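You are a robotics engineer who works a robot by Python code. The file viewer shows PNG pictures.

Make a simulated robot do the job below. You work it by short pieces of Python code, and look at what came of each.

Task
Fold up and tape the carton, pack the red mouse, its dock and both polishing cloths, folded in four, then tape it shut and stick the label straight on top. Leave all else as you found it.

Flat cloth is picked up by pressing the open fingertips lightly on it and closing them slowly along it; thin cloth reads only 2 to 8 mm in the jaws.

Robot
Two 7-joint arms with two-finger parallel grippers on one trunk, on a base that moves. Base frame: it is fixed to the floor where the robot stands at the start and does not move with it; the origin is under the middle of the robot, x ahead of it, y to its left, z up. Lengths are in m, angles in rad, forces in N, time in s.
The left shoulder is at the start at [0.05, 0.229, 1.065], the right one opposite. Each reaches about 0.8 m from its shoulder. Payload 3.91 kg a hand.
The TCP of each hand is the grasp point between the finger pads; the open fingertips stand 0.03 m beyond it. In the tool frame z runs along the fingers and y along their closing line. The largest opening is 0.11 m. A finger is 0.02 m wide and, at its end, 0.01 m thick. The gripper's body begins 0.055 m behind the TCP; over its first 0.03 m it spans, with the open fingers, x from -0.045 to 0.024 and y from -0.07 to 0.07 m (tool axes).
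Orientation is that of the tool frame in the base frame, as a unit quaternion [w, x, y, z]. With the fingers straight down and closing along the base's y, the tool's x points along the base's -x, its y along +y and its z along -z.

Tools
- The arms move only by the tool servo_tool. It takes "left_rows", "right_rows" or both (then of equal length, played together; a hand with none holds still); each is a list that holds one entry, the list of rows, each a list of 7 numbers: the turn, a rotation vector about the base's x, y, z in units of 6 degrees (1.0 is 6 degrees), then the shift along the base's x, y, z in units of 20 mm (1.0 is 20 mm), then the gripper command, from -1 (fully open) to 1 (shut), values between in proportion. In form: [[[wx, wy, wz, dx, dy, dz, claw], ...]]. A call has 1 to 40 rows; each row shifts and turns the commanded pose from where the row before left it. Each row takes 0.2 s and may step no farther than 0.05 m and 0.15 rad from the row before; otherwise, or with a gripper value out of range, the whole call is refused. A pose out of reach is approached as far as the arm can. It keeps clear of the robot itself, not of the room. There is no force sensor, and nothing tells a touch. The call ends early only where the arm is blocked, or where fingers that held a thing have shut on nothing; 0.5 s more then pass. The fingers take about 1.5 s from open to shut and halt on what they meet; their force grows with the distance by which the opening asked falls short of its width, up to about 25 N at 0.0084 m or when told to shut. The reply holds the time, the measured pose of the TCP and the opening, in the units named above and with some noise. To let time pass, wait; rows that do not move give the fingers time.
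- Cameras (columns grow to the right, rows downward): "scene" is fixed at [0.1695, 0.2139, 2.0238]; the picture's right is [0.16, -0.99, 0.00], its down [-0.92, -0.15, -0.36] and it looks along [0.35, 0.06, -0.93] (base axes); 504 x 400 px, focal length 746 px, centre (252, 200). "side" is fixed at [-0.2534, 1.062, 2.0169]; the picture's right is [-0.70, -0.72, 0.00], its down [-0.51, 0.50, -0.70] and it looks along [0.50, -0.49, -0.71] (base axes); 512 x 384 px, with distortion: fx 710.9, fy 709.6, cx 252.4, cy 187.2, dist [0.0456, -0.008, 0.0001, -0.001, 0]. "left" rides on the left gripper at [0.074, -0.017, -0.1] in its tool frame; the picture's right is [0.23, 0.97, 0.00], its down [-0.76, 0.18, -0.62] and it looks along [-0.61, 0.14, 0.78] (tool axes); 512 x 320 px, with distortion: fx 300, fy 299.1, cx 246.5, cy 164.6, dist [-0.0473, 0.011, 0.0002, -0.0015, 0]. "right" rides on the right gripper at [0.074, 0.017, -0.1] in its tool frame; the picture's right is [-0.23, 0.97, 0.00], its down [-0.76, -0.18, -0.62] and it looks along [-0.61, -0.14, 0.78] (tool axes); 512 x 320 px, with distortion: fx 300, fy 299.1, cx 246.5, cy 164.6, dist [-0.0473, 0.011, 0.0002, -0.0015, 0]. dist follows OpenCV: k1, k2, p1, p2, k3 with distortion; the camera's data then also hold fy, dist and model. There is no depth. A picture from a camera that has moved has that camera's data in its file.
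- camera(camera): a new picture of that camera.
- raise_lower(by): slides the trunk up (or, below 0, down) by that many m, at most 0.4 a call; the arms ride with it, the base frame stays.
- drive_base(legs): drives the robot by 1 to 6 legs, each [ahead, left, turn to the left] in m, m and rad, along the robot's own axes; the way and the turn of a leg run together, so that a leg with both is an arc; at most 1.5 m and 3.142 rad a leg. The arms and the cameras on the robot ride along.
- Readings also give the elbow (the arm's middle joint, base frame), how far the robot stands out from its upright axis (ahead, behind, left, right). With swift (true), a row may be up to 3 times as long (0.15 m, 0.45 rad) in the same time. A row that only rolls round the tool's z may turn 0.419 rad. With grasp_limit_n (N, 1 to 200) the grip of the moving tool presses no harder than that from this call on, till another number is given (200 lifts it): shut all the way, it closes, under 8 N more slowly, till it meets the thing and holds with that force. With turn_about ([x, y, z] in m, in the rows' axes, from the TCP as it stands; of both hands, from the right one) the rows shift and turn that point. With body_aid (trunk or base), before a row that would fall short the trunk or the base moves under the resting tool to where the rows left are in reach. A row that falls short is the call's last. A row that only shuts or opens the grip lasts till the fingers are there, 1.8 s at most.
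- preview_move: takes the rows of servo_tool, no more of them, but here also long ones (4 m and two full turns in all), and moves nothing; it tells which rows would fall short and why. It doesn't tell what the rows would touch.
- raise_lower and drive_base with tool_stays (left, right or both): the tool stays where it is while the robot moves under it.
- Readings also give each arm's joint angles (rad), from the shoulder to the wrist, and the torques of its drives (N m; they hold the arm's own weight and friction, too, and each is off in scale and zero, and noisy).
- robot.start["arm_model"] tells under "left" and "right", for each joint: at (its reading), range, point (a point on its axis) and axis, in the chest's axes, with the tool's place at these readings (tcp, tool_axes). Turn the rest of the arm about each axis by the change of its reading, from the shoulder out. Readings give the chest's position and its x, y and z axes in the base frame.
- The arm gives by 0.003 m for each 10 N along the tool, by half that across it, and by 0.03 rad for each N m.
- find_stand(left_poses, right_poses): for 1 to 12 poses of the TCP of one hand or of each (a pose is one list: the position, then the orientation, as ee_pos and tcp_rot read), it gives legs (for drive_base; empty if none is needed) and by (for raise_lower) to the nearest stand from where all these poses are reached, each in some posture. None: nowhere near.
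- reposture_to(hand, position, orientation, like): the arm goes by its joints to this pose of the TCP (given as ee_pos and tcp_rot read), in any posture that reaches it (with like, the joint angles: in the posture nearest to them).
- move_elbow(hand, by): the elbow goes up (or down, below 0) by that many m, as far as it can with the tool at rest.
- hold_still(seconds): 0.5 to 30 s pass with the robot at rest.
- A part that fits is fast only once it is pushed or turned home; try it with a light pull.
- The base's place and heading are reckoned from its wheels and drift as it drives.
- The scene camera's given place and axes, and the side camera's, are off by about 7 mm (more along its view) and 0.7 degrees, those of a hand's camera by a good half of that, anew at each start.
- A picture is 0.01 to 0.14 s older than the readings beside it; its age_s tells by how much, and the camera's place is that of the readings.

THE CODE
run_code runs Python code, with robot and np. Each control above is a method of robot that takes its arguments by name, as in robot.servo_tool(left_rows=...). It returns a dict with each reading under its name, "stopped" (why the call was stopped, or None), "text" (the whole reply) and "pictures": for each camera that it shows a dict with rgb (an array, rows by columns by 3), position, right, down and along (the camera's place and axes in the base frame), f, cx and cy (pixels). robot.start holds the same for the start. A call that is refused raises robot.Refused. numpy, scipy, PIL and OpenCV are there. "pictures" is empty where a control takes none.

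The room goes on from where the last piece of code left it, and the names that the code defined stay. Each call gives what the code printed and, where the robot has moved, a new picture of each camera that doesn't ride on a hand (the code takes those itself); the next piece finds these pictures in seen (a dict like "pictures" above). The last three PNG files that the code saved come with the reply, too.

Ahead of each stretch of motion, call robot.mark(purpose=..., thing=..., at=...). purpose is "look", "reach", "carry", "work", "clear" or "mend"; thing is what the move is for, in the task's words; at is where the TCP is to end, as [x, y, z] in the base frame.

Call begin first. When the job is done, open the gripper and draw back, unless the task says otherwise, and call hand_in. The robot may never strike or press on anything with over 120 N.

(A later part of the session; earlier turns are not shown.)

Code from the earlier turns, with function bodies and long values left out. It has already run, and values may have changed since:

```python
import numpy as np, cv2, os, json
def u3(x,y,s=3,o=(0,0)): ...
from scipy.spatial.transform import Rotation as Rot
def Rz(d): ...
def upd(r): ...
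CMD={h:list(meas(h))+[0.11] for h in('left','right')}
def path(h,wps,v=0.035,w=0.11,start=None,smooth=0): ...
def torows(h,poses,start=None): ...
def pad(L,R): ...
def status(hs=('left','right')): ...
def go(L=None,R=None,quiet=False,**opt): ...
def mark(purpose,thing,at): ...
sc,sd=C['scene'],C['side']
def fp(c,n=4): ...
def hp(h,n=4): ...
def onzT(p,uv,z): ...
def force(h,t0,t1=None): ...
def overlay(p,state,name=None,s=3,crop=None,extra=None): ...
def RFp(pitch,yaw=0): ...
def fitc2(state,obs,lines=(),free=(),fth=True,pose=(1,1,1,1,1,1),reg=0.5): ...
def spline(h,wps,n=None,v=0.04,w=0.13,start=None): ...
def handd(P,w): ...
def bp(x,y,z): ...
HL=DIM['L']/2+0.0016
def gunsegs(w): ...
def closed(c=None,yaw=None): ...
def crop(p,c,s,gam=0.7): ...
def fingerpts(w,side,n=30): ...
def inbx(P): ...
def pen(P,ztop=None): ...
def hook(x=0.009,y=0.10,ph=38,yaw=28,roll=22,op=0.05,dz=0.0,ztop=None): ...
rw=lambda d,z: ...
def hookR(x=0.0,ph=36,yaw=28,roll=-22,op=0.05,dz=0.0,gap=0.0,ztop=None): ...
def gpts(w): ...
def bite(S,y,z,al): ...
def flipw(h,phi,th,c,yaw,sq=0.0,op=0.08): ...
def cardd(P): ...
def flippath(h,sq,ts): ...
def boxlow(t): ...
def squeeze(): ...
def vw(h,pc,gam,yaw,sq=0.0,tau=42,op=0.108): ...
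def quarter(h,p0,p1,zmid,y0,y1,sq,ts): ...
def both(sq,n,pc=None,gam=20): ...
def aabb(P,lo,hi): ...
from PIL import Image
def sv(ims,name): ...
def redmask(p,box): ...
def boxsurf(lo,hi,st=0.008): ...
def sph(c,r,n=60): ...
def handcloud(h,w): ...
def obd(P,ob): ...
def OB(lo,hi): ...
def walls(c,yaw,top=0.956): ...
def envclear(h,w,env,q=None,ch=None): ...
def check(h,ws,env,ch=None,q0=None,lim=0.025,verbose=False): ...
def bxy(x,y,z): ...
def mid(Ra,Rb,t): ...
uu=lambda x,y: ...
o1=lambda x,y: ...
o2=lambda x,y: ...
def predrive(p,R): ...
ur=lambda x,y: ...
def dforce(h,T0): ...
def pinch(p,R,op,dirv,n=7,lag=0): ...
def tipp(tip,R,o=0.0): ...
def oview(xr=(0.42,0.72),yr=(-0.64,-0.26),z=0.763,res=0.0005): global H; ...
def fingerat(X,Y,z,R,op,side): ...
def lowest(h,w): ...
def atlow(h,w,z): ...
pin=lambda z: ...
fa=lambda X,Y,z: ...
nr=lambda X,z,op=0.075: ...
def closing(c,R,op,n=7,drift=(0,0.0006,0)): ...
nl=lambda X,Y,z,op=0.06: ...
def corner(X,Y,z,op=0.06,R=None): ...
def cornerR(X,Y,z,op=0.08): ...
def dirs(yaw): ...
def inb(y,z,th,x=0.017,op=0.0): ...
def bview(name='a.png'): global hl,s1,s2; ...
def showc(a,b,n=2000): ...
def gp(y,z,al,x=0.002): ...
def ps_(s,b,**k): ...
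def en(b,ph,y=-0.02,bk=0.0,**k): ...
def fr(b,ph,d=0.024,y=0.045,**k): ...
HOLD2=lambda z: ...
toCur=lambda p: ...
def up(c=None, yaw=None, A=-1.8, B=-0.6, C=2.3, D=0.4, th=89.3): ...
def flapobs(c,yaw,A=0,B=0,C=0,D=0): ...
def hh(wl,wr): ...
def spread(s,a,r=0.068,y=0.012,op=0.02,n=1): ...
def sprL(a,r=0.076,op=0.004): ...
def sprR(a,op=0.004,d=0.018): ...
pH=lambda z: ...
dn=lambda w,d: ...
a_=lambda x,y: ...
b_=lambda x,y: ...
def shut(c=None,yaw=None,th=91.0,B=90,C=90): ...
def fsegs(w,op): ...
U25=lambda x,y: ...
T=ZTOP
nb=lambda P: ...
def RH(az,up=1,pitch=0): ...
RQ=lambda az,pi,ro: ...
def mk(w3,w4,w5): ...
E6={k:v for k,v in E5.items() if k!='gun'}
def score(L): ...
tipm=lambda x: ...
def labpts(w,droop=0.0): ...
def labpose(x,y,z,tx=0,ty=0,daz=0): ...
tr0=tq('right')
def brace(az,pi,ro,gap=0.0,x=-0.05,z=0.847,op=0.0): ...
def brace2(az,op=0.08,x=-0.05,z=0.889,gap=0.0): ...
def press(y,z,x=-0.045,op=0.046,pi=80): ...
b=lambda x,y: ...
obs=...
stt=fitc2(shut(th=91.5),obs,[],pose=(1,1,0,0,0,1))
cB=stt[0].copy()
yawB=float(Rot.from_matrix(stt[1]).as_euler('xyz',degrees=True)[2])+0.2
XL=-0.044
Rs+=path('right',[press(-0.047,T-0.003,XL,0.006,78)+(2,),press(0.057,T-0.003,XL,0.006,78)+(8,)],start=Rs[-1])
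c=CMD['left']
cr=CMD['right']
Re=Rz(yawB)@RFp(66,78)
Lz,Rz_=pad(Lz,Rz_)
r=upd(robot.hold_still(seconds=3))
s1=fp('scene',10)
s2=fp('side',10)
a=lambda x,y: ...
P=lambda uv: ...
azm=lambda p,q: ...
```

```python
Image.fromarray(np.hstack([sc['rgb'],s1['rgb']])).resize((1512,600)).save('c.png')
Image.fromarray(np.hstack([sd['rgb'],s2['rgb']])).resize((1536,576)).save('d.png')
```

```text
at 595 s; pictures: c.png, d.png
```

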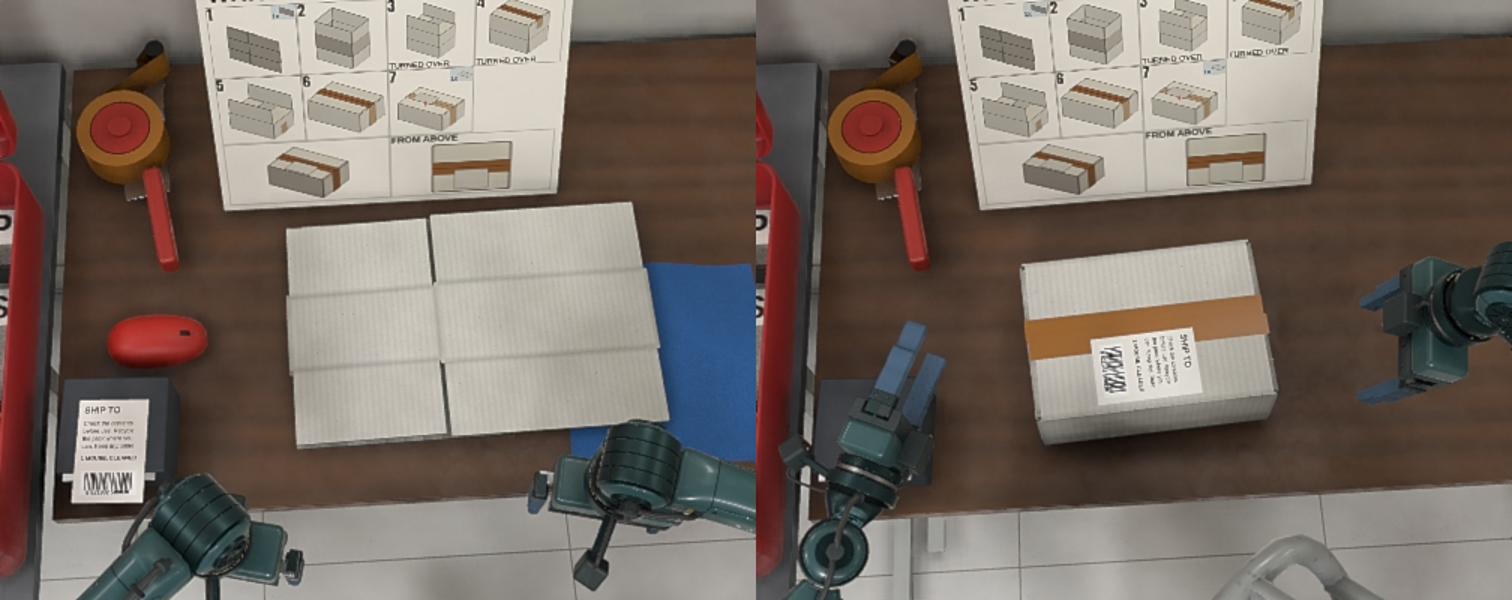

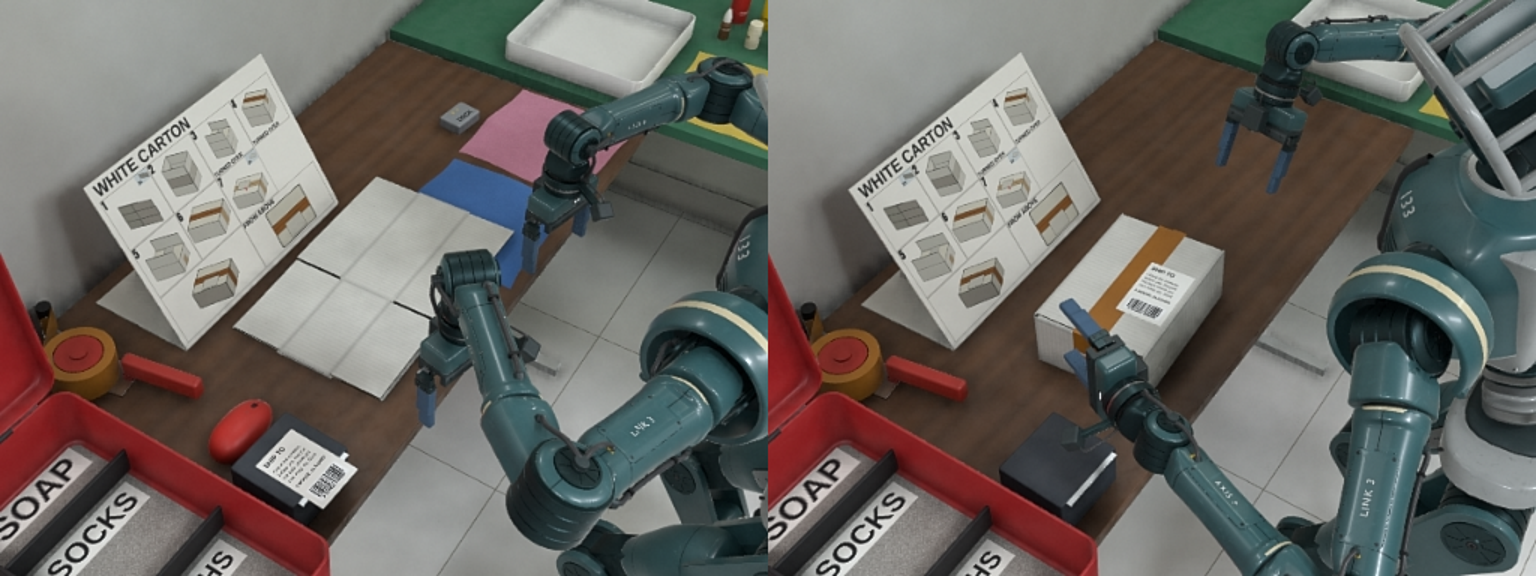

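Request:
hand_in()

```text
Handed in.
```

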